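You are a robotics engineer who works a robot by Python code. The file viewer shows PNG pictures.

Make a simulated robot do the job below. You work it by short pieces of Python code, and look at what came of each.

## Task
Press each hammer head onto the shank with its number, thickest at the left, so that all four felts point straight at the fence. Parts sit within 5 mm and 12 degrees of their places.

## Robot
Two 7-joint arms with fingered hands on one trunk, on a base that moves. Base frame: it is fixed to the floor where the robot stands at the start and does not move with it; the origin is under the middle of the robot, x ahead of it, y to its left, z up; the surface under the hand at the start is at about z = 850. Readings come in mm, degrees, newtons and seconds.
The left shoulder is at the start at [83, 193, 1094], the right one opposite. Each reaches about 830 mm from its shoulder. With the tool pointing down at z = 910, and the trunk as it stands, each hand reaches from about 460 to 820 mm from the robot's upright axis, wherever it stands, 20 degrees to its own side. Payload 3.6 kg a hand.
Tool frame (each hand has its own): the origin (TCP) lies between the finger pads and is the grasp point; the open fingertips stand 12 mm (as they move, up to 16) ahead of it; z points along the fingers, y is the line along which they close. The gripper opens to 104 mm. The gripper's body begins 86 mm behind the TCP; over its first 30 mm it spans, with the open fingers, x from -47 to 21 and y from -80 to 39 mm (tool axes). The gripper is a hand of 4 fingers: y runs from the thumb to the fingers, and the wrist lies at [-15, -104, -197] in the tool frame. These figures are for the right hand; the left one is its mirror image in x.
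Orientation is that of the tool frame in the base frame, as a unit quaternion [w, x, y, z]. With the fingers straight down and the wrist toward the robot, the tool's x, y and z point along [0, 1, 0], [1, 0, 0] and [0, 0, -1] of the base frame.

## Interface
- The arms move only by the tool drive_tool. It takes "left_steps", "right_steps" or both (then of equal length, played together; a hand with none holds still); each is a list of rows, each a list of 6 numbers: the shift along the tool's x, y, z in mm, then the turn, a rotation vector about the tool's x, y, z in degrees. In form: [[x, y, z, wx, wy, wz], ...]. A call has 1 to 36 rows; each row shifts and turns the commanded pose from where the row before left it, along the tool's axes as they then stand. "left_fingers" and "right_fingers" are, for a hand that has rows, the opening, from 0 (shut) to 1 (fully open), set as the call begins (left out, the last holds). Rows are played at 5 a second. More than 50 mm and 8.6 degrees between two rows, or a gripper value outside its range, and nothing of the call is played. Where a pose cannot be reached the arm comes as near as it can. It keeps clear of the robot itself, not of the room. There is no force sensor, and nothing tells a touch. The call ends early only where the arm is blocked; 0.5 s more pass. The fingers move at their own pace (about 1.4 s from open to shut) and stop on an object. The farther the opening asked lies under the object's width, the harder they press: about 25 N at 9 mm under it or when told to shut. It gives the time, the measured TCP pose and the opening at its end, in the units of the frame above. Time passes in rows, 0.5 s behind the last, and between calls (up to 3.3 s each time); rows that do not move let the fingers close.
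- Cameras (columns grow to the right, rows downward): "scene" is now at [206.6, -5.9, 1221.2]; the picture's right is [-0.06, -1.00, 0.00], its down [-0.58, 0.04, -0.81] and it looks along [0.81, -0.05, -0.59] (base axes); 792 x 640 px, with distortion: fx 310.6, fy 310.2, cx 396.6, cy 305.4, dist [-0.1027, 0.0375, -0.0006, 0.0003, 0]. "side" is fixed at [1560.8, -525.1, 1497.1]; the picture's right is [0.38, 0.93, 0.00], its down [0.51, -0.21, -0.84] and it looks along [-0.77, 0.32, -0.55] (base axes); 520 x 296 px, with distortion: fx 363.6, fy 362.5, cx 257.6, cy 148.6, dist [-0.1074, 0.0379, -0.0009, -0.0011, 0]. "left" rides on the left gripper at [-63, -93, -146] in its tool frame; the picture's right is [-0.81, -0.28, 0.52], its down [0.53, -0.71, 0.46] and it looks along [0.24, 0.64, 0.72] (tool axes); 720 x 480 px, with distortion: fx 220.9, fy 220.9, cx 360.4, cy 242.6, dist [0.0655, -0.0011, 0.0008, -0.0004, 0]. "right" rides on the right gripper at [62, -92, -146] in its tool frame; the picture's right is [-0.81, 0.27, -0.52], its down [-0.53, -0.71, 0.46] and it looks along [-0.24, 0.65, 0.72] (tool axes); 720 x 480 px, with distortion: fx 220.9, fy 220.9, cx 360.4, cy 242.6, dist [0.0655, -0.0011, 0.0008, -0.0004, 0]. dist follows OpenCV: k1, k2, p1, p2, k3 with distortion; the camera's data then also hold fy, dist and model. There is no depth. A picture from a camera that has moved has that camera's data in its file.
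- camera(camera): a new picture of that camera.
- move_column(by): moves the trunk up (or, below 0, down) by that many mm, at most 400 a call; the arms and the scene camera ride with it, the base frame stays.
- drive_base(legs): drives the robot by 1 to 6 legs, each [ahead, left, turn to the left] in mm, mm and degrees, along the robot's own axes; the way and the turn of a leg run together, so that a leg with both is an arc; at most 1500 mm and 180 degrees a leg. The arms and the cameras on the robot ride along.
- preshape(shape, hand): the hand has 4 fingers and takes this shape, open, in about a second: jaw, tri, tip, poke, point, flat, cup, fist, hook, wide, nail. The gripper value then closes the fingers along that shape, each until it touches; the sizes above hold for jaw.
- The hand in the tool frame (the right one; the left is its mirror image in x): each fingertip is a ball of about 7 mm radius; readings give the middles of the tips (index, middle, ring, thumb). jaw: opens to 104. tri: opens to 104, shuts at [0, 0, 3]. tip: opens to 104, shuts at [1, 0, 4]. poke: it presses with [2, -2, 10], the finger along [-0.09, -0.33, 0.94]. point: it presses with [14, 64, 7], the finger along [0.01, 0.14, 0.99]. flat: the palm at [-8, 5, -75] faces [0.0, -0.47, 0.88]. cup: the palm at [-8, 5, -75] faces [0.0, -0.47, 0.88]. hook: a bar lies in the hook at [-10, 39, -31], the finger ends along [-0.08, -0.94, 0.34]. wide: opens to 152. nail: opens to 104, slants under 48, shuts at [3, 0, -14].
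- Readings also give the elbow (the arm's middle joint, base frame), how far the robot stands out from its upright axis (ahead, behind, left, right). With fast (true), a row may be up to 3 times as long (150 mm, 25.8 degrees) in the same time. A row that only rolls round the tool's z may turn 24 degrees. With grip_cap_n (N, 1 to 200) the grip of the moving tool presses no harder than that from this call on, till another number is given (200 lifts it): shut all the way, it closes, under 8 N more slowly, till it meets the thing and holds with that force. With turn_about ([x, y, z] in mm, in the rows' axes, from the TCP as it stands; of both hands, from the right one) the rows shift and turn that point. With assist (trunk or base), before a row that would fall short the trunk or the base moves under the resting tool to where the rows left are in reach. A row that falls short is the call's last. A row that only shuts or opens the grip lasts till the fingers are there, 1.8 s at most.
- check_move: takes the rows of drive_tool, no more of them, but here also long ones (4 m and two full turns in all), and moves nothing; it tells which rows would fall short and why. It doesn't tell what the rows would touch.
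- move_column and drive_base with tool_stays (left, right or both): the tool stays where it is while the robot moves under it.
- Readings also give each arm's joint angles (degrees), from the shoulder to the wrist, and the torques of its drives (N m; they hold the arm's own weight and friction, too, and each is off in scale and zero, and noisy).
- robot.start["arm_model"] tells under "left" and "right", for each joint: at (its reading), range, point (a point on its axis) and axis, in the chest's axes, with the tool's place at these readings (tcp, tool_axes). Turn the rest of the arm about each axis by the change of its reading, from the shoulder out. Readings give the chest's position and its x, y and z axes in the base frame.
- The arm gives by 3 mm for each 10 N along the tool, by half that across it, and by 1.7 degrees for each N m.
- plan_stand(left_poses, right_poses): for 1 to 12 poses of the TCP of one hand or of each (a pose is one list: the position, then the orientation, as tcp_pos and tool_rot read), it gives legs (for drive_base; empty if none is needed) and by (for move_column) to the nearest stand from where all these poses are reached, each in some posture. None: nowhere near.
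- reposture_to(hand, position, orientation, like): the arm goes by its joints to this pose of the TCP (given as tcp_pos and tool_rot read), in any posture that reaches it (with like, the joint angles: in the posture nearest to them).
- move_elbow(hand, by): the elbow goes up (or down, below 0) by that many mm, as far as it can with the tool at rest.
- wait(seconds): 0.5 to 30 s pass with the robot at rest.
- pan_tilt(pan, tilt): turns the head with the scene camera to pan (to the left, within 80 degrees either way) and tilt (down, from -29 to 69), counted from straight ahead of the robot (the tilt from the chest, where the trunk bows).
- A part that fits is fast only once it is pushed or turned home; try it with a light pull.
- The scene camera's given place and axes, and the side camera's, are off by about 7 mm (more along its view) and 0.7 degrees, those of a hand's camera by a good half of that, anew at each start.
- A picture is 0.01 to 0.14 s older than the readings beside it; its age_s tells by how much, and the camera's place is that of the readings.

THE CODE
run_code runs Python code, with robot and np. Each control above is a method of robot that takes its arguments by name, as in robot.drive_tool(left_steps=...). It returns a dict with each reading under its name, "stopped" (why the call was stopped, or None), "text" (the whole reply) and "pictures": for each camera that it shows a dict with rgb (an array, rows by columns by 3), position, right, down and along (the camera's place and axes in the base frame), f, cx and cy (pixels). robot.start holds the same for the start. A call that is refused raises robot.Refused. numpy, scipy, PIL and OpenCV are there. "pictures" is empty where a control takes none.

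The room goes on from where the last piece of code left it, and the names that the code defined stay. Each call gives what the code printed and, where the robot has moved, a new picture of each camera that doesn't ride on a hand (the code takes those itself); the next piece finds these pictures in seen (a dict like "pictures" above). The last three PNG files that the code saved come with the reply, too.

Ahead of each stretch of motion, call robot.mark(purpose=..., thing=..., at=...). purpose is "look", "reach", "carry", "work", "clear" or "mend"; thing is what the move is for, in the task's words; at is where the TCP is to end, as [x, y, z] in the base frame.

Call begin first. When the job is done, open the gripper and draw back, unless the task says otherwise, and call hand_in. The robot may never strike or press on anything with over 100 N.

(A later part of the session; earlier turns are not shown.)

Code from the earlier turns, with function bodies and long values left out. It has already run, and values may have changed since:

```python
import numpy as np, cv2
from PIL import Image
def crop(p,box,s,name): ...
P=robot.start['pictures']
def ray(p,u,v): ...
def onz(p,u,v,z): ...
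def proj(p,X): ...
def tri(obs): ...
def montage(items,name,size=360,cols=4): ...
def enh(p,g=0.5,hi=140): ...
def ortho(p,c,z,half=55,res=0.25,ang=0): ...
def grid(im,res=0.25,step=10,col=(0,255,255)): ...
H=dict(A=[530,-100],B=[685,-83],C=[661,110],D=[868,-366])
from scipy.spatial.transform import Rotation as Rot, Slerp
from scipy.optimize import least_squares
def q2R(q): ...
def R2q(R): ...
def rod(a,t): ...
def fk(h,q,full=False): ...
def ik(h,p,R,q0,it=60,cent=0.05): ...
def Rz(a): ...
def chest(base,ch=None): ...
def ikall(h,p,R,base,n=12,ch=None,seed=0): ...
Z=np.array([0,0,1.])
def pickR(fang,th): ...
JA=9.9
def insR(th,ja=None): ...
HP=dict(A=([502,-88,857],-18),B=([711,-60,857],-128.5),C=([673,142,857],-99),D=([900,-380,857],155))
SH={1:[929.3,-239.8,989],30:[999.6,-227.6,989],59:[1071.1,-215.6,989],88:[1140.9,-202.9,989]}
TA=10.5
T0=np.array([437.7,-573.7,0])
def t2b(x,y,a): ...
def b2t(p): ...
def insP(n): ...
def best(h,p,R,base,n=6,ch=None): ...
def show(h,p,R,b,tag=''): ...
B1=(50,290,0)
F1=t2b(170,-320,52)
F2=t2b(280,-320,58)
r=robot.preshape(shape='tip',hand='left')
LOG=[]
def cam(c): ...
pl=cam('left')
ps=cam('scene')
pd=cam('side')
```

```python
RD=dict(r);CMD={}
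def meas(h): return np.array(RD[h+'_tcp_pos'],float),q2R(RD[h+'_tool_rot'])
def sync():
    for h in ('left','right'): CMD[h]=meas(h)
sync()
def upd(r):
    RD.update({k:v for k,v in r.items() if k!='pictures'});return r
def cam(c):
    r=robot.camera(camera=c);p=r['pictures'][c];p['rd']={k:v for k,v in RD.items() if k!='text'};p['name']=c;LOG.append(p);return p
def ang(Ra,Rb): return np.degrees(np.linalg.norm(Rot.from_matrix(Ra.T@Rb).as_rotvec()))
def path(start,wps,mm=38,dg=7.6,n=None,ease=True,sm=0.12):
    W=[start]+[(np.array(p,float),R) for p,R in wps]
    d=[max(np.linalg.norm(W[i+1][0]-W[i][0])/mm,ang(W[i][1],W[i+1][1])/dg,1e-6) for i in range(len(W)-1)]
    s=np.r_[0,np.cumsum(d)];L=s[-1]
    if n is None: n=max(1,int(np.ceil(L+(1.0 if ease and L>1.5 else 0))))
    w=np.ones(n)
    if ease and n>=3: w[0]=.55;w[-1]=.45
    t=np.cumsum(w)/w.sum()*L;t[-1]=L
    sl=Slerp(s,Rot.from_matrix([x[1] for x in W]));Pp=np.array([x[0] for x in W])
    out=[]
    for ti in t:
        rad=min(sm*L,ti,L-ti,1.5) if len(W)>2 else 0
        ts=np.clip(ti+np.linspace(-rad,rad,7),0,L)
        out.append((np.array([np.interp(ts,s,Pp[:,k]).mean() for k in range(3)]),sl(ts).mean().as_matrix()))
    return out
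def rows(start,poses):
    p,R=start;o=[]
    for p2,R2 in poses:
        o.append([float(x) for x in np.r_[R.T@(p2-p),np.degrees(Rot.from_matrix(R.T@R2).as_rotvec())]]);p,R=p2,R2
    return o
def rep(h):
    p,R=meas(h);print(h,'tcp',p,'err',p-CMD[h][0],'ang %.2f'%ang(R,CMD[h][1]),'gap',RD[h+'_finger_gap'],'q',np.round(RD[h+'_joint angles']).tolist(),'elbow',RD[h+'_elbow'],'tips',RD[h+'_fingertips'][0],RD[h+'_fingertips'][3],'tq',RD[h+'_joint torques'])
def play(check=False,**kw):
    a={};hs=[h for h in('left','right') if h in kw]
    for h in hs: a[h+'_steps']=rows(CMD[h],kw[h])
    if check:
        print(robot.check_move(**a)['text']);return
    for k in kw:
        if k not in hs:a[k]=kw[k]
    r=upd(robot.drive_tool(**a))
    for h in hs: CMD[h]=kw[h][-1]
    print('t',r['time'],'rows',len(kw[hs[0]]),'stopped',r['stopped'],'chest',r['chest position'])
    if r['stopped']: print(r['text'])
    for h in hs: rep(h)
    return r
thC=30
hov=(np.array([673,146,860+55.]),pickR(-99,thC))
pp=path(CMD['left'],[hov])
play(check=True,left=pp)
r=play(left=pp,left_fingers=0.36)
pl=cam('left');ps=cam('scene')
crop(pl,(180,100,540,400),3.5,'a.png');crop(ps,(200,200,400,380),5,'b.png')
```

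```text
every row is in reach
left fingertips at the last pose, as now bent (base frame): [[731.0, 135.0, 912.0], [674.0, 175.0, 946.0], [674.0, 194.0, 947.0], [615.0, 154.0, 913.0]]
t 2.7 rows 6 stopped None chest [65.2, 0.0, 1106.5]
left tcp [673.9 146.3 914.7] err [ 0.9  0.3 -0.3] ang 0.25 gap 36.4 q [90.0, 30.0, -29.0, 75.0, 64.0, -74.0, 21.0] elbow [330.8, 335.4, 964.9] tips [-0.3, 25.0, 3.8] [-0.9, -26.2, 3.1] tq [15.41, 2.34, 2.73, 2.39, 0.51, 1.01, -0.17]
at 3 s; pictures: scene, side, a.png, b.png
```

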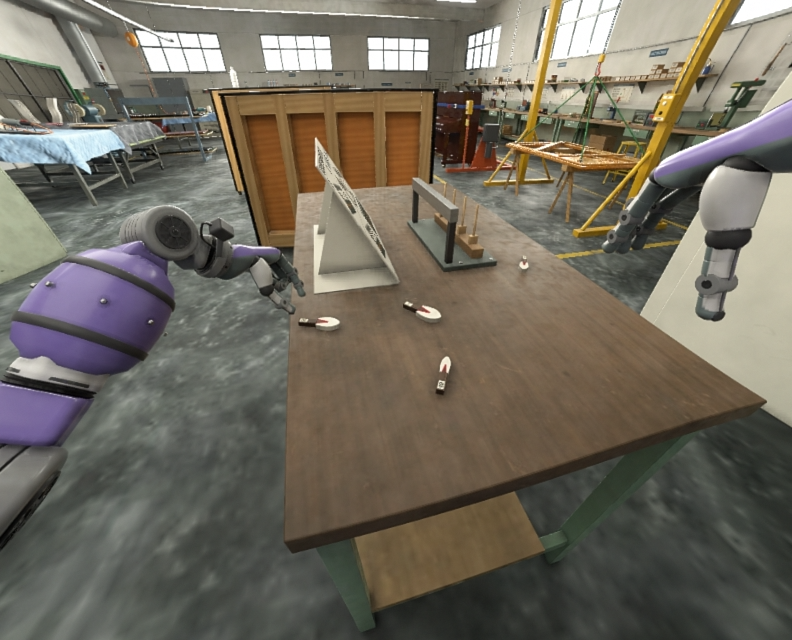

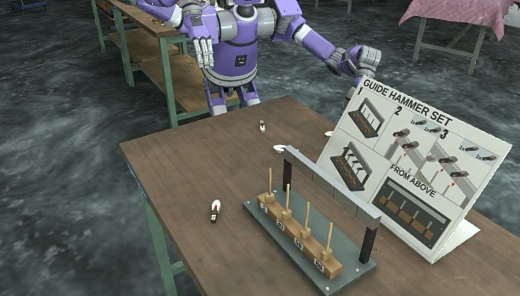

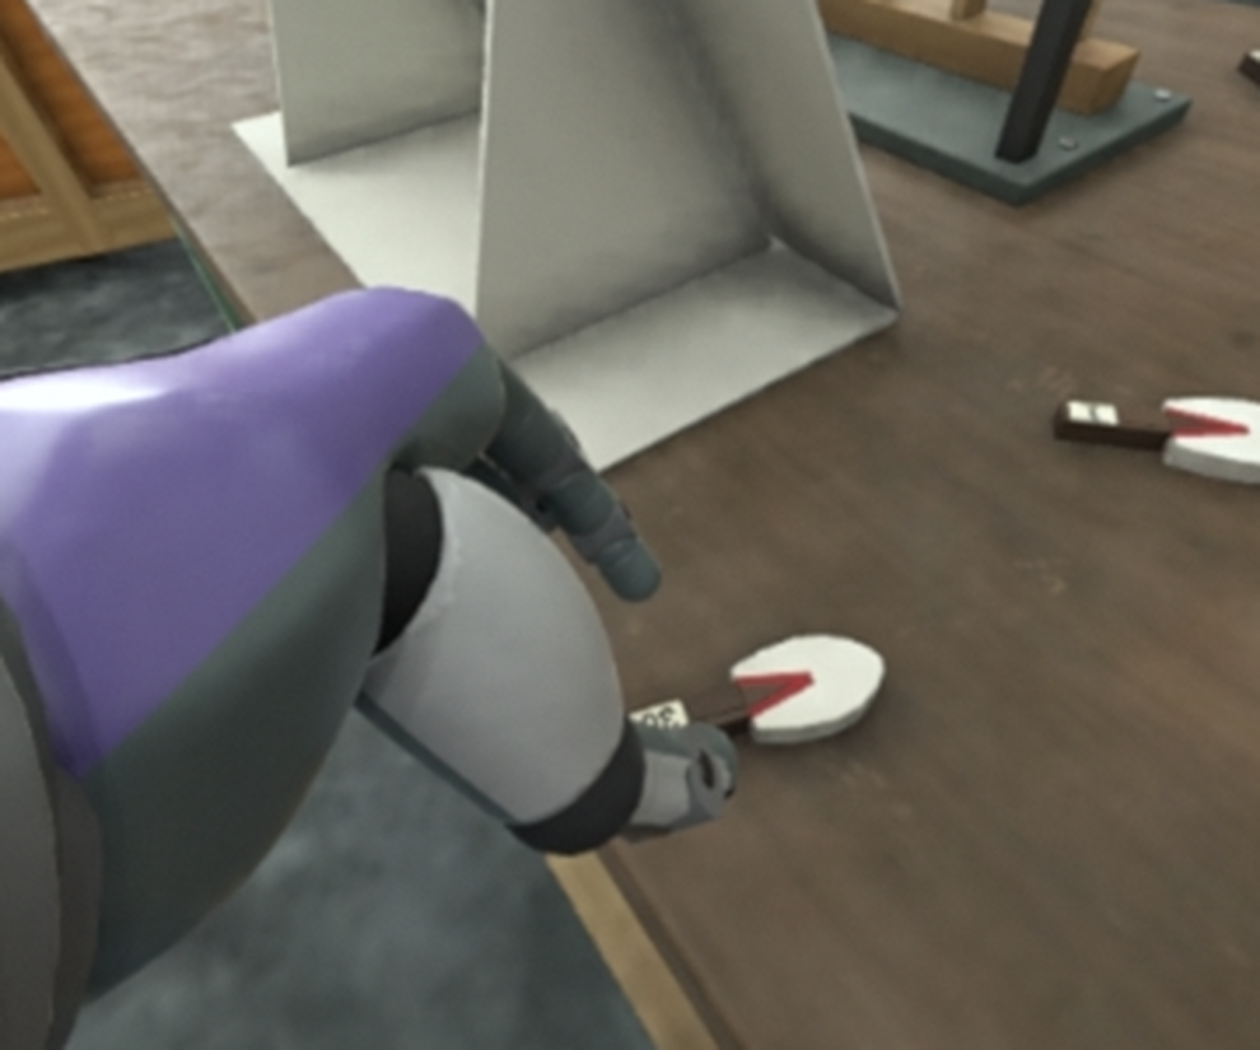

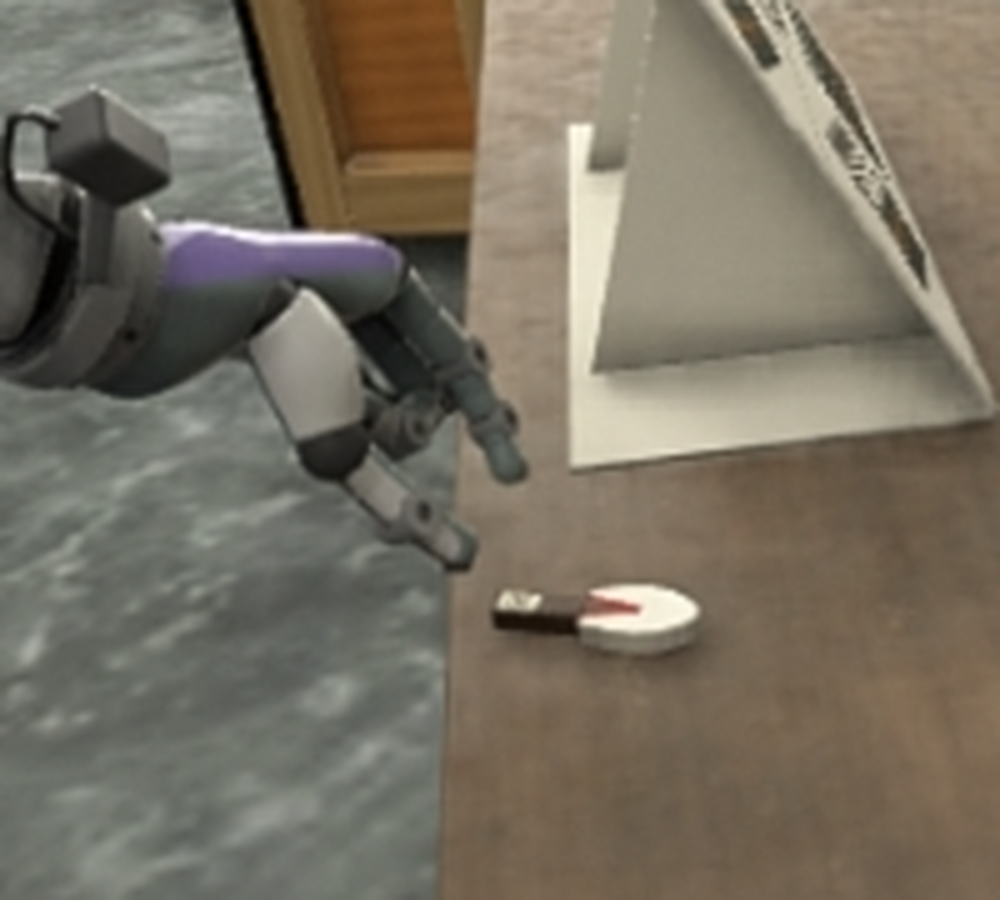

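```python
for k in P: P[k]['rd']={a:b for a,b in robot.start.items() if a not in('pictures','text','arm_model')};P[k]['name']=k
np.set_printoptions(precision=2,suppress=True)
def camR(p): return np.column_stack([p['right'],p['down'],p['along']])
for p in [P['left'],P['right']]+LOG:
    h=p['name']
    if h in('left','right'):
        t=np.array(p['rd'][h+'_tcp_pos']);R=q2R(p['rd'][h+'_tool_rot'])
        print(h,R.T@(p['position']-t),np.degrees(Rot.from_matrix(R.T@camR(p)).as_rotvec()),p['rd'][h+'_tool_rot'])
    else: print(h,p['position'],np.degrees(Rot.from_matrix(camR(p)).as_rotvec()))
for h in('left','right'):
  for rd in (robot.start,RD):
    cp=np.array(rd['chest position']);cR=np.array(rd['chest axes']).T
    p,R=fk(h,np.array(rd[h+'_joint angles']));print(h,cR@p+cp,rd[h+'_tcp_pos'],rd['robot x, y, heading'])
```

```text
left [ -60.67  -93.79 -145.28] [ -33.49  -48.27 -142.37] [0.0, 0.707, 0.708, -0.001]
right [  63.2  -92.9 -145. ] [-33.3   48.33 142.48] [0.0, 0.707, 0.707, 0.0]
Traceback (most recent call last):
  File "code12", line 8, in <module>
    t=np.array(p['rd'][h+'_tcp_pos']);R=q2R(p['rd'][h+'_tool_rot'])
               ~~~~~~~^^^^^^^^^^^^^^
KeyError: 'left_tcp_pos'
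at 3 s; pictures: none, as the robot has not moved
```

```python
for p in LOG[:3]: p['rd']=P['left']['rd']
for p in [P['left'],P['right'],P['scene']]+LOG:
    h=p['name']
    if h in('left','right'):
        t=np.array(p['rd'][h+'_tcp_pos']);R=q2R(p['rd'][h+'_tool_rot'])
        print(h,p['position'],R.T@(p['position']-t),np.degrees(Rot.from_matrix(R.T@camR(p)).as_rotvec()),p['rd'][h+'_tool_rot'])
    else: print(h,p['position'],np.degrees(Rot.from_matrix(camR(p)).as_rotvec()))
for h in('left','right'):
  for rd in (robot.start,RD):
    cp=np.array(rd['chest position']);cR=np.array(rd['chest axes']).T
    p,R=fk(h,np.array(rd[h+'_joint angles']));print(h,cR@p+cp,rd[h+'_tcp_pos'],rd['robot x, y, heading'])
```

```text
left [ 478.4   78.1 1191.5] [ -60.67  -93.79 -145.28] [ -33.49  -48.27 -142.37] [0.0, 0.707, 0.708, -0.001]
right [ 346.8 -200.4 1234.4] [  63.2  -92.9 -145. ] [-33.3   48.33 142.48] [0.0, 0.707, 0.707, 0.0]
scene [ 206.6   -5.9 1221.2] [-92.2   98.16 -50.15]
left [ 478.4   78.1 1191.4] [ -60.67  -93.79 -145.18] [ -33.5   -48.27 -142.38] [0.0, 0.707, 0.708, -0.001]
scene [ 206.6   -5.9 1221.2] [-92.2   98.16 -50.15]
side [1560.8 -525.1 1497.1] [-106.08  -71.19   38.53]
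left [ 583.2  179.  1072.3] [ -62.64  -94.56 -145.83] [ -33.16  -48.4  -142.41] [0.167, 0.735, 0.627, -0.195]
scene [ 206.4   -5.9 1222. ] [-92.19  98.16 -50.15]
left [ 572.17  138.97 1045.2 ] [571.9, 138.7, 1046.0] [1.5, -2.7, 0.0]
left [673.02 145.21 915.84] [673.9, 146.3, 914.7] [1.5, -2.7, 0.0]
right [ 439.61 -261.78 1089.44] [439.7, -263.6, 1089.4] [1.5, -2.7, 0.0]
right [ 438.93 -262.77 1090.33] [439.7, -263.6, 1089.5] [1.5, -2.7, 0.0]
at 3 s; pictures: none, as the robot has not moved
```

```python
MNT={c:np.zeros(6) for c in('left','right','scene','side')}
MSIG={'left':[2.5,2.5,3,.3,.3,.3],'right':[2.5,2.5,3,.3,.3,.3],'scene':[4,4,6,.5,.5,.5],'side':[4,4,7,.5,.5,.5]}
def cor(p,m=None,d=None):
    m=MNT[p['name']] if m is None else m
    d=p.get('d',np.zeros(6)) if d is None else d
    R=Rot.from_matrix(camR(p)).as_matrix();e=m+d
    R2=R@Rot.from_rotvec(np.radians(e[3:])).as_matrix()
    q=dict(p);q['position']=np.array(p['position'])+R@e[:3];q['right'],q['down'],q['along']=R2.T;return q
def fproj(p,X):
    c=(np.atleast_2d(X)-p['position'])@np.column_stack([p['right'],p['down'],p['along']])
    x=c[:,0]/c[:,2];y=c[:,1]/c[:,2];r2=x*x+y*y;k1,k2,p1,p2,_=p['dist'];g=1+k1*r2+k2*r2*r2
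    return np.column_stack([p['f']*(x*g+2*p1*x*y+p2*(r2+2*x*x))+p['cx'],p['fy']*(y*g+p1*(r2+2*y*y)+2*p2*x*y)+p['cy']])
proj=lambda p,X:fproj(p,np.array(X,float))
def zoom(items,name,size=480,cols=3,marks=None):
    ims=[]
    for it in items:
        p,c,r=it[:3];c=np.array(c,float);s=size/(2*r)
        M=np.array([[s,0,size/2-s*c[0]],[0,s,size/2-s*c[1]]])
        im=cv2.warpAffine(p['rgb'],M,(size,size),flags=cv2.INTER_CUBIC)
        st=5 if r<=25 else 10 if r<=60 else 20
        for u in range(int((c[0]-r)//st*st),int(c[0]+r)+1,st):
            x=int(round(s*u+M[0,2]));cv2.line(im,(x,0),(x,7),(0,255,255),1);cv2.putText(im,str(u),(x-12,19),0,.36,(0,255,255),1)
        for v in range(int((c[1]-r)//st*st),int(c[1]+r)+1,st):
            y=int(round(s*v+M[1,2]));cv2.line(im,(0,y),(7,y),(0,255,255),1);cv2.putText(im,str(v),(9,y+4),0,.36,(0,255,255),1)
        if len(it)>3:
            for pl_ in it[3]:
                q=np.atleast_2d(pl_)*s+M[:,2]
                if len(q)==1: cv2.drawMarker(im,tuple(int(round(a)) for a in q[0]),(0,255,0),cv2.MARKER_CROSS,9,1)
                else: cv2.polylines(im,[np.round(q*16).astype(np.int32)],False,(0,255,0),1,cv2.LINE_AA,4)
        ims.append(im)
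    cols=min(cols,len(ims))
    while len(ims)%cols: ims.append(np.zeros_like(ims[0]))
    Image.fromarray(np.vstack([np.hstack(ims[i:i+cols]) for i in range(0,len(ims),cols)])).save(name)
V=dict(S0=P['scene'],L0=P['left'],R0=P['right'],D0=P['side'],L1=LOG[3],S1=LOG[4])
ims=[]
for k in ['S0','L0','R0','L1']:
    o=ortho(cor(V[k]),[650,-130],850,330,1.0).astype(float);g=o.mean(2)
    hp=(cv2.GaussianBlur(g,(0,0),1.2)-cv2.GaussianBlur(g,(0,0),12))/(cv2.GaussianBlur(g,(0,0),12)+5)
    ims.append(np.clip(128+hp*1300,0,255).astype(np.uint8))
Image.fromarray(np.vstack([np.hstack(ims[:2]),np.hstack(ims[2:])])).save('a.png')
```

```text
at 3 s; pictures: a.png
```

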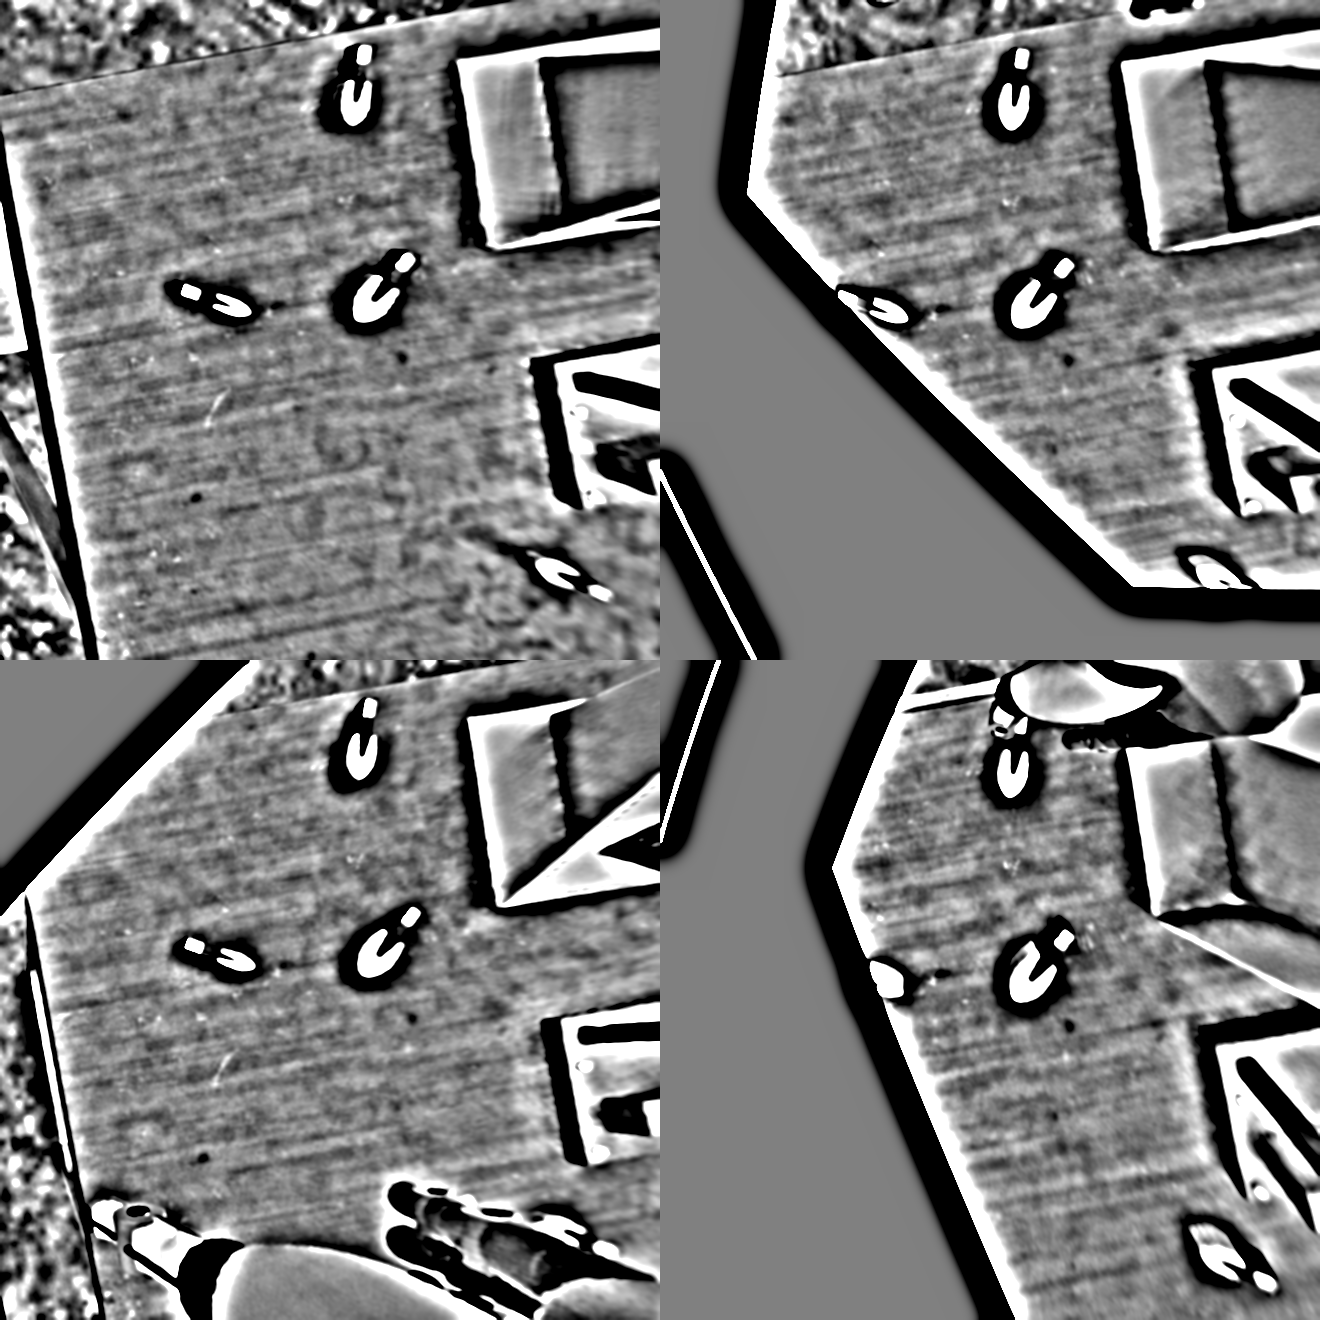

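```python
G=dict(z0=850.,h=11.)
def nrm(p,uv):
    K=np.array([[p['f'],0,p['cx']],[0,p['fy'],p['cy']],[0,0,1.]])
    n=cv2.undistortPointsIter(np.array(uv,float).reshape(-1,1,2),K,np.array(p['dist'],float),None,None,(3,100,1e-10))[:,0]
    return np.column_stack([n,np.ones(len(n))])
def orthoimg(p,x0,x1,y0,y1,z,res):
    xs=np.arange(x0,x1,res);ys=np.arange(y0,y1,res);U,W=np.meshgrid(xs,ys)
    X=np.column_stack([U.ravel(),W.ravel(),np.full(U.size,z)])
    dep=(X-p['position'])@p['along'];rr=np.linalg.norm(X-p['position'],axis=1)
    uv=fproj(p,X);Hh,Ww=p['rgb'].shape[:2]
    ok=(dep>0.42*rr)&(uv[:,0]>2)&(uv[:,0]<Ww-3)&(uv[:,1]>2)&(uv[:,1]<Hh-3)
    uv[~ok]=-10;uv=uv.reshape(*U.shape,2).astype(np.float32)
    return cv2.remap(p['rgb'].astype(np.float32),uv[...,0],uv[...,1],cv2.INTER_CUBIC),ok.reshape(U.shape)
def tablehp(p,box):
    o,ok=orthoimg(p,*box,G['z0'],1.0);g=o.mean(2)
    U,W=np.meshgrid(np.arange(box[0],box[1]),np.arange(box[2],box[3]))
    t=(np.stack([U-T0[0],W-T0[1]],-1))@Rz(TA)[:2,:2]
    ok&=(t[...,0]>8)&(t[...,0]<1250)&(t[...,1]>8)&(t[...,1]<678)
    b=cv2.GaussianBlur(o,(0,0),1.5);ch=(b[...,0]-b[...,2])/(b.sum(2)+1);gb=b.mean(2)
    med=np.median(gb[ok&(ch>.04)]) if (ok&(ch>.04)).any() else 90
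    ok&=(ch>0.035)&(ch<.2)&(gb>.6*med)&(gb<1.55*med)
    ok=cv2.erode(ok.astype(np.uint8),np.ones((7,7),np.uint8)).astype(np.float32)
    lo=cv2.GaussianBlur(g*ok,(0,0),8)/(cv2.GaussianBlur(ok,(0,0),8)+1e-4)
    return ((cv2.GaussianBlur(g,(0,0),1.3)-lo)/(lo+5)*ok).astype(np.float32),ok
def peak(c):
    j,i=np.unravel_index(np.argmax(c),c.shape)
    if not(0<i<c.shape[1]-1 and 0<j<c.shape[0]-1):return None
    gx=(c[j,i+1]-c[j,i-1])/2;gy=(c[j+1,i]-c[j-1,i])/2
    Hs=np.array([[c[j,i+1]-2*c[j,i]+c[j,i-1],(c[j+1,i+1]-c[j+1,i-1]-c[j-1,i+1]+c[j-1,i-1])/4],[0,c[j+1,i]-2*c[j,i]+c[j-1,i]]]);Hs[1,0]=Hs[0,1]
    ev=np.linalg.eigvalsh(-Hs)
    if ev[0]<=0:return None
    d=-np.linalg.solve(Hs,[gx,gy])
    if np.abs(d).max()>1.2:return None
    return np.array([i,j])+d,c[j,i],-Hs
BOX=(330,1350,-560,260)
def match_table(pairs,srch=12,hw=22,step=30,thr=.6):
    hp={k:tablehp(cor(V[k]),BOX) for k in set(sum(map(list,pairs),[]))};out={}
    for a,b in pairs:
        A,oa=hp[a];B,ob=hp[b];m=hw+srch;Xa=[];Xb=[];Wt=[]
        for y in range(m,A.shape[0]-m,step):
            for x in range(m,A.shape[1]-m,step):
                if oa[y-hw:y+hw+1,x-hw:x+hw+1].mean()<.93 or ob[y-hw:y+hw+1,x-hw:x+hw+1].mean()<.93:continue
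                pk=peak(cv2.matchTemplate(B[y-m:y+m+1,x-m:x+m+1],A[y-hw:y+hw+1,x-hw:x+hw+1],cv2.TM_CCOEFF_NORMED))
                if pk is None or pk[1]<thr:continue
                Xa.append([BOX[0]+x,BOX[2]+y,G['z0']]);Xb.append([BOX[0]+x+pk[0][0]-srch,BOX[2]+y+pk[0][1]-srch,G['z0']])
                Wt.append(np.linalg.cholesky(pk[2]/(1.02-pk[1])*12).T)
        if len(Xa)>=3: out[(a,b)]=(nrm(V[a],fproj(cor(V[a]),np.array(Xa))),nrm(V[b],fproj(cor(V[b]),np.array(Xb))),np.array(Wt))
        print(a,b,len(Xa),end='; ')
    print();return out
TM={};PTS={};KN=[]
def ba(verbose=True):
    keys=list(V);cams=list(MNT)
    x0=np.concatenate([MNT[c] for c in cams]+[V[k].get('d',np.zeros(6)) for k in keys]+[[G['z0']]])
    pn={n:[(k,nrm(V[k],[uv])[0]) for k,uv in o.items()] for n,o in PTS.items()}
    def res(x,det=False):
        M={c:x[6*i:6*i+6] for i,c in enumerate(cams)};Dl={k:x[24+6*i:30+6*i] for i,k in enumerate(keys)};z=x[-1]
        C={k:cor(V[k],M[V[k]['name']],Dl[k]) for k in keys};CR={k:camR(C[k]) for k in keys}
        r=[M[c]/MSIG[c] for c in cams]+[Dl[k]/(np.array([.7,.7,.7,.1,.1,.1]) if V[k]['name']!='side' else .02) for k in keys]+[[(z-850)/4]]
        npri=sum(map(len,r));info={}
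        for (a,b),(na,nb,Wt) in TM.items():
            def bp(k,n):
                d=n@CR[k].T;return (C[k]['position']+d*((z-C[k]['position'][2])/d[:,2])[:,None])[:,:2]
            e=bp(a,na)-bp(b,nb);w=np.einsum('nij,nj->ni',Wt,e);r.append(w.ravel());info[(a,b)]=(np.median(np.linalg.norm(e,axis=1)),np.median(np.abs(w)))
        for n,o in pn.items():
            A=np.zeros((3,3));bb=np.zeros(3)
            for k,v in o:
                d=CR[k]@v;d/=np.linalg.norm(d);Mx=np.eye(3)-np.outer(d,d);A+=Mx;bb+=Mx@C[k]['position']
            X=np.linalg.solve(A,bb);e=np.concatenate([fproj(C[k],X)[0]-PTS[n][k] for k,v in o]);r.append(e/.4);info[n]=(X,np.abs(e).max())
        for k,X,uv,sg in KN:
            e=fproj(C[k],X)[0]-uv;r.append(e/sg);info[('kn',k,tuple(uv))]=e
        r=np.concatenate(r);t=r[npri:];r[npri:]=np.sign(t)*np.sqrt(2*1.5**2*np.log1p(t*t/(2*1.5**2)))
        return info if det else r
    s=least_squares(res,x0,x_scale=1.0,diff_step=None,max_nfev=40);x=s.x
    for i,c in enumerate(cams):MNT[c]=x[6*i:6*i+6].copy()
    for i,k in enumerate(keys):V[k]['d']=x[24+6*i:30+6*i].copy()
    G['z0']=x[-1];sd=np.sqrt(np.diag(np.linalg.inv(s.jac.T@s.jac)))
    print('z0 %.2f +- %.2f'%(x[-1],sd[-1]))
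    for i,c in enumerate(cams):print(c,MNT[c],sd[6*i:6*i+6])
    info=res(x,True)
    if verbose:
        for k,v in info.items():print(k,v)
    return info
import itertools
prs=list(itertools.combinations(['S0','L0','R0','L1'],2))+[('S0','D0'),('R0','D0')]
TM=match_table(prs,12);ba(False);TM=match_table(prs,4);_=ba()
```

```text
S0 L0 121; S0 R0 191; S0 L1 72; L0 R0 126; L0 L1 89; R0 L1 88; S0 D0 108; R0 D0 57; 
z0 853.12 +- 1.44
left [-1.5  -0.23  2.03  0.19 -0.05  0.11] [1.57 1.57 1.5  0.08 0.1  0.11]
right [ 0.27  1.25  1.21  0.2  -0.1  -0.04] [1.53 1.57 1.74 0.11 0.11 0.12]
scene [ 0.88 -3.93  5.28  0.2  -0.05  0.08] [1.56 1.58 2.21 0.1  0.14 0.12]
side [-0.76 -4.77 20.08 -0.42 -0.38 -0.07] [2.51 1.74 4.88 0.05 0.1  0.07]
S0 L0 123; S0 R0 219; S0 L1 96; L0 R0 124; L0 L1 90; R0 L1 89; S0 D0 208; R0 D0 165; 
z0 853.66 +- 1.43
left [-1.16 -0.44  2.17  0.18 -0.05  0.13] [1.56 1.57 1.49 0.08 0.09 0.11]
right [-0.05  1.01  1.73  0.2  -0.11 -0.01] [1.53 1.56 1.74 0.11 0.11 0.12]
scene [ 1.03 -4.18  5.94  0.19 -0.07  0.1 ] [1.56 1.57 2.21 0.1  0.13 0.12]
side [-0.59 -4.31 24.78 -0.36 -0.4  -0.06] [2.48 1.61 4.84 0.03 0.1  0.07]
('S0', 'L0') (np.float64(0.5093510293775568), np.float64(0.47125741651529884))
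('S0', 'R0') (np.float64(0.41117894438597413), np.float64(0.36715485504881895))
('S0', 'L1') (np.float64(0.5203701185031652), np.float64(0.4765614830440227))
('L0', 'R0') (np.float64(0.46199690232416235), np.float64(0.47953354282656335))
('L0', 'L1') (np.float64(0.3177596882495656), np.float64(0.4260109211697347))
('R0', 'L1') (np.float64(0.44414232767674017), np.float64(0.41796933889670385))
('S0', 'D0') (np.float64(0.5805089813304898), np.float64(0.42125753576111535))
('R0', 'D0') (np.float64(0.6175860926118891), np.float64(0.40699984137825135))
at 3 s; pictures: none, as the robot has not moved
```

```python
def tips(p,h):
    rd=p['rd'];t=np.array(rd[h+'_tcp_pos']);R=q2R(rd[h+'_tool_rot']);return np.array(rd[h+'_fingertips'])@R.T+t
def ball(p,X,r=7):
    d=X-p['position'];d/=np.linalg.norm(d);u=np.cross(d,Z);u/=np.linalg.norm(u);v=np.cross(d,u);a=np.linspace(0,2*np.pi,25)
    return fproj(p,X+r*(np.outer(np.cos(a),u)+np.outer(np.sin(a),v)))
it=[]
for k,h,i,rr in [('L1','left',0,16),('L0','left',0,16),('L0','left',3,20),('R0','right',0,16),('R0','right',3,20),('S1','left',0,14),('S1','left',3,14),('S0','right',0,24),('S0','right',3,24)]:
    c=cor(V[k]);X=tips(V[k],h)[i];it.append((c,proj(c,X)[0],rr,[ball(c,X)]))
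zoom(it,'a.png',420)
it=[(cor(V['S0']),(461,195),22),(cor(V['R0']),(388,115),24),(cor(V['D0']),(280,176),16),(cor(V['D0']),(320,212),16),(cor(V['L1']),(470,60),40),(cor(V['L0']),(480,30),50)]
zoom(it,'b.png',500)
```

```text
at 3 s; pictures: a.png, b.png
```

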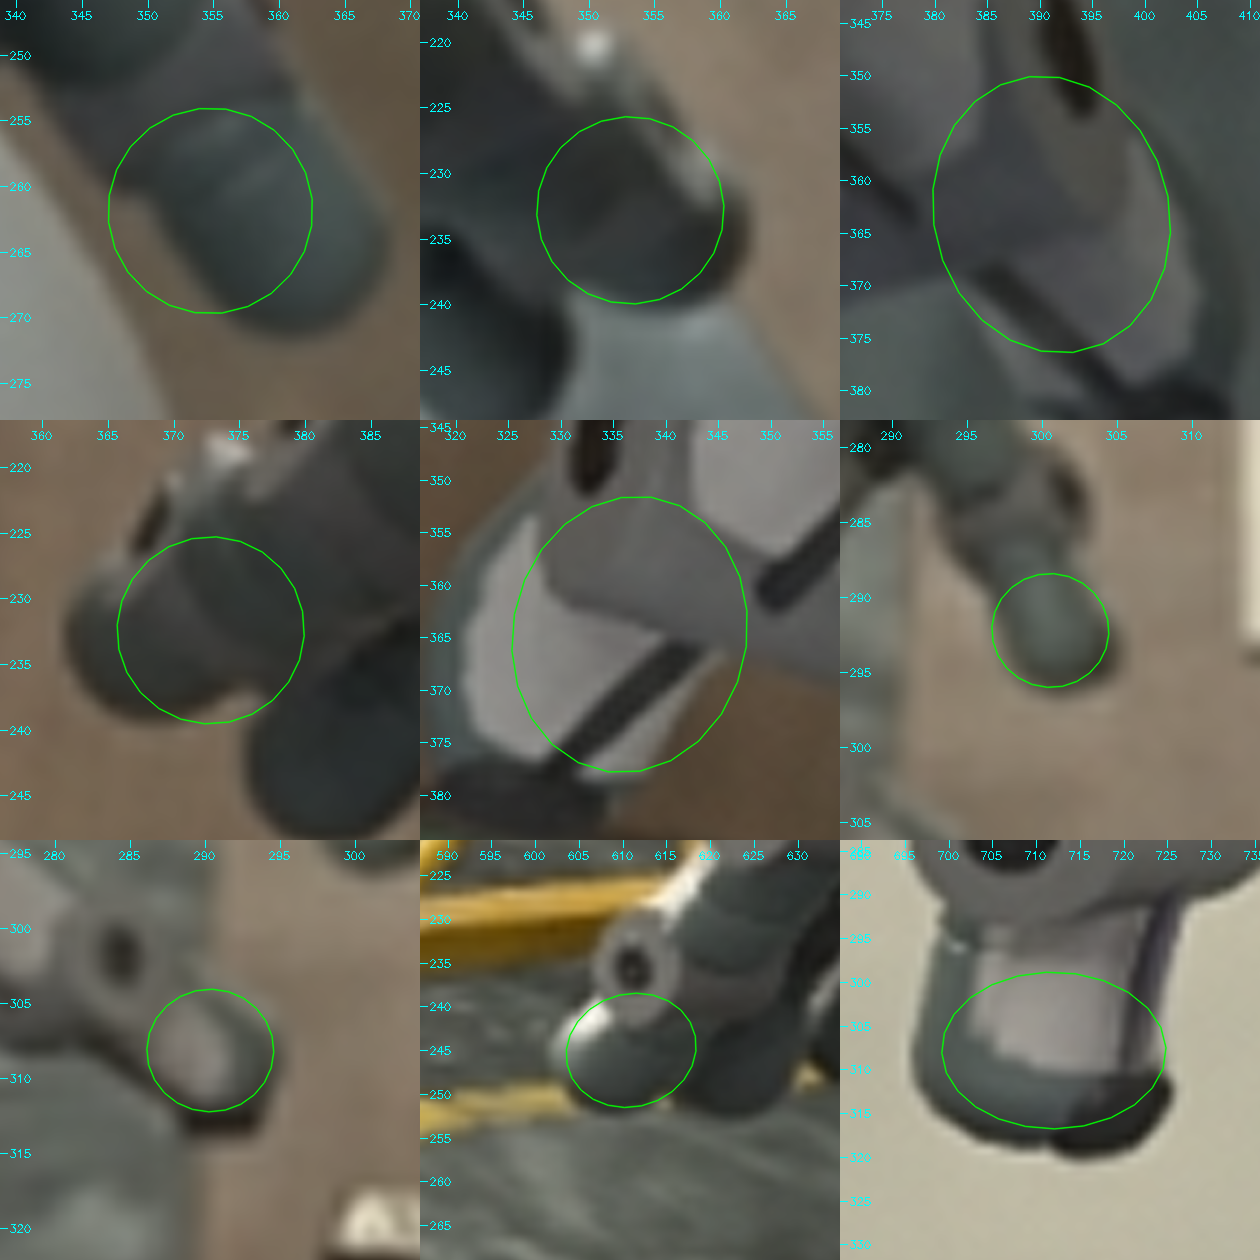

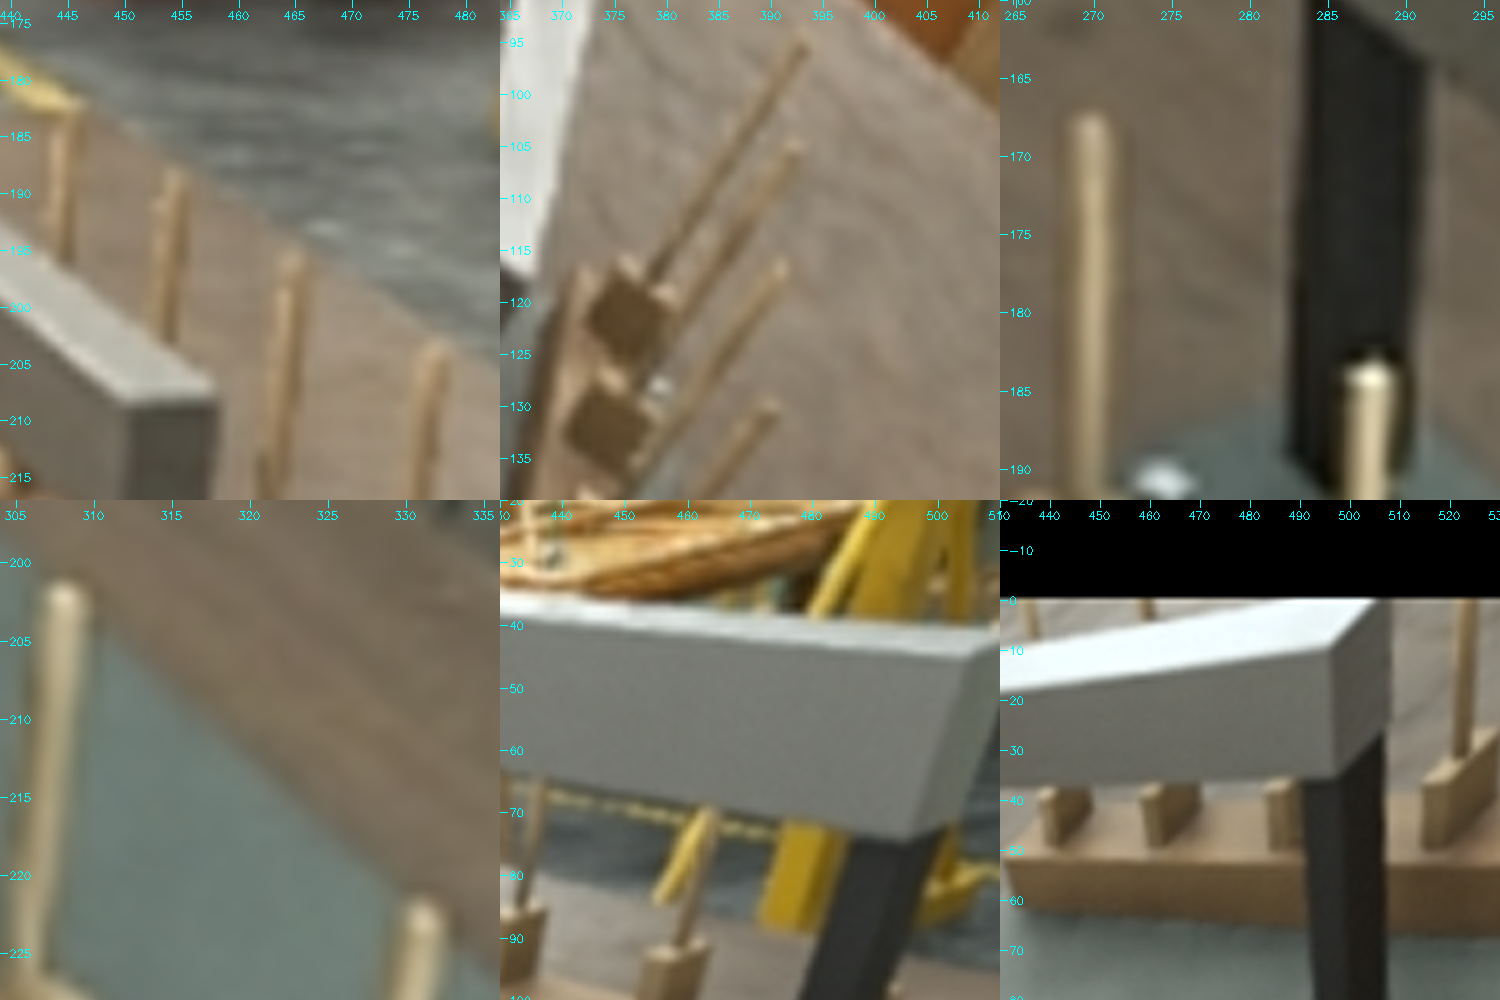

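```python
PTS={'s1':dict(S0=(477.4,203.6),R0=(390.2,129.9),D0=(269.9,167.9)),
's30':dict(S0=(464.9,195.6),R0=(391.2,116.6),D0=(287.8,183.9)),
's59':dict(S0=(454.6,188.2),R0=(392.3,105.2),D0=(308.3,202.0)),
's88':dict(R0=(393.1,95.4),D0=(331.2,222.3)),
'f1':dict(S0=(450.4,208.6),L0=(496.5,9.7),L1=(503.5,45.2)),
'f2':dict(L0=(497.0,35.5),L1=(495.3,74.5))}
info=ba()
def feat(p,c,z,a,half=48,res=.25):
    im=ortho(cor(p),c,z,half,res,a).astype(float);n=im.shape[0];g=(np.arange(n)+.5)*res-half;U,W=np.meshgrid(g,-g)
    red=np.clip(im[...,0]-(im[...,1]+im[...,2])/2-38,0,None)*(np.abs(W)<14)*(U>-16)*(U<25)
    cx=np.array([(red*U).sum(),(red*W).sum()])/red.sum()
    return np.r_[np.array(c)+Rz(a)[:2,:2]@cx,z]
HA=dict(A=-18,B=-128.5,C=-99,D=155);HV={}
for k in 'ABCD':
    vs={'A':['S0','L0','R0'],'B':['S0','L0','R0','L1'],'C':['S0','L0','R0','L1'],'D':['S0','D0']}[k]
    obs=[(cor(V[v]),*proj(cor(V[v]),feat(V[v],H[k],G['z0']+11,HA[k]))[0]) for v in vs]
    HV[k],e=tri(obs);print(k,HV[k],np.array(e))
rows_=[]
for v in ['S0','L0','R0','L1']:
    rows_.append(np.hstack([grid(ortho(cor(V[v]),HV[k][:2],HV['C'][2],50,.2,HA[k])[130:370],.2) for k in 'ABC']))
Image.fromarray(np.vstack(rows_)).save('a.png')
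```

```text
z0 853.67 +- 1.43
left [-1.16 -0.44  2.16  0.18 -0.05  0.12] [1.56 1.57 1.49 0.08 0.09 0.11]
right [-0.06  1.    1.73  0.2  -0.11 -0.01] [1.53 1.56 1.74 0.11 0.11 0.12]
scene [ 1.04 -4.18  5.95  0.2  -0.07  0.1 ] [1.56 1.57 2.21 0.1  0.13 0.12]
side [-0.64 -4.21 24.83 -0.35 -0.4  -0.06] [2.48 1.61 4.84 0.03 0.1  0.07]
('S0', 'L0') (np.float64(0.5101492534222811), np.float64(0.47498637292344004))
('S0', 'R0') (np.float64(0.4102657759095672), np.float64(0.36946664599405504))
('S0', 'L1') (np.float64(0.5211630546184882), np.float64(0.47334001391417146))
('L0', 'R0') (np.float64(0.4621177658445664), np.float64(0.4820797514350041))
('L0', 'L1') (np.float64(0.3203494853336136), np.float64(0.42661838440564925))
('R0', 'L1') (np.float64(0.43996214306243636), np.float64(0.4165464627949311))
('S0', 'D0') (np.float64(0.5747345670679402), np.float64(0.4160614646666151))
('R0', 'D0') (np.float64(0.6178490661002989), np.float64(0.4068515172865837))
s1 (array([ 932.24, -244.79,  993.96]), np.float64(0.23707137988773752))
s30 (array([ 999.52, -231.64,  993.7 ]), np.float64(0.18843151492956167))
s59 (array([1067.64, -219.36,  993.84]), np.float64(0.47817749149557187))
s88 (array([1134.16, -206.48,  992.32]), np.float64(0.6573155281200798))
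f1 (array([ 874.48, -166.71, 1001.26]), np.float64(0.8655543111785846))
f2 (array([ 870.85, -165.27,  972.16]), np.float64(0.11802421013288722))
A [ 541.74 -101.59  863.31] [0.13 0.13 0.22]
B [691.6  -90.91 863.56] [0.35 0.56 0.09 0.42]
C [670.37 102.09 864.22] [0.77 0.39 0.51 0.42]
D [ 872.54 -365.23  864.  ] [0.37 0.37]
at 3 s; pictures: a.png
```

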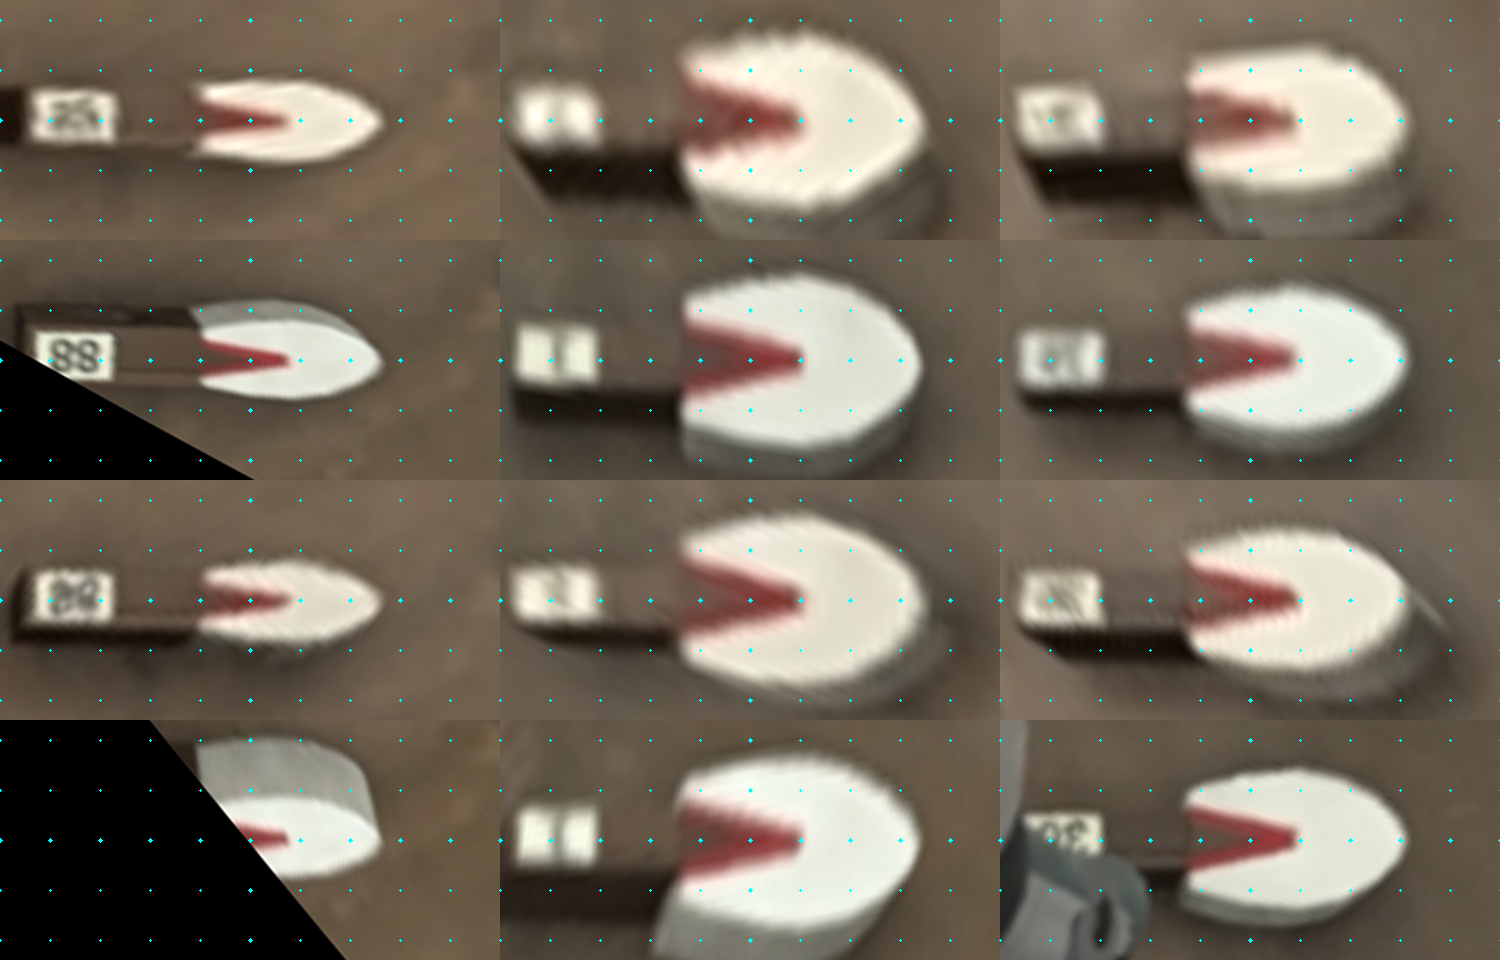

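```python
def pickpose(hv,a,off,th,z,lat=0):
    R=pickR(a,th);f=Rz(a)[:,0];b=np.cross(Z,f)
    p=np.array(hv)+f*(off-5*np.sin(np.radians(th)))+b*lat;p[2]=z;return p,R
gC=pickpose(HV['C'],-98.8,-35,thC,864.0,0.3);print(gC[0])
robot.mark(purpose='reach',thing='hammer head 30',at=gC[0].tolist())
pp=path(CMD['left'],[(gC[0]+[0,0,22],gC[1]),gC],mm=16)
r=play(left=pp)
V['L2']=pl=cam('left');V['S2']=ps=cam('scene')
zoom([(cor(pl),(385,285),50,[ball(cor(pl),X) for X in tips(pl,'left')[[0,3]]]),(cor(ps),(310,320),35,[ball(cor(ps),X) for X in tips(ps,'left')[[0,3]]])],'a.png',750)
```

```text
[676.4 139.1 864. ]
t 4.2 rows 5 stopped None chest [65.3, 0.0, 1106.5]
left tcp [678.  139.5 864.8] err [1.6 0.4 0.8] ang 0.46 gap 37.1 q [85.0, 28.0, -30.0, 72.0, 63.0, -69.0, 18.0] elbow [322.1, 327.8, 943.6] tips [-0.3, 27.0, 3.9] [-0.4, -27.0, 3.3] tq [14.5, 2.84, 2.45, 3.22, 0.45, 1.01, -0.06]
at 4 s; pictures: scene, side, a.png
```

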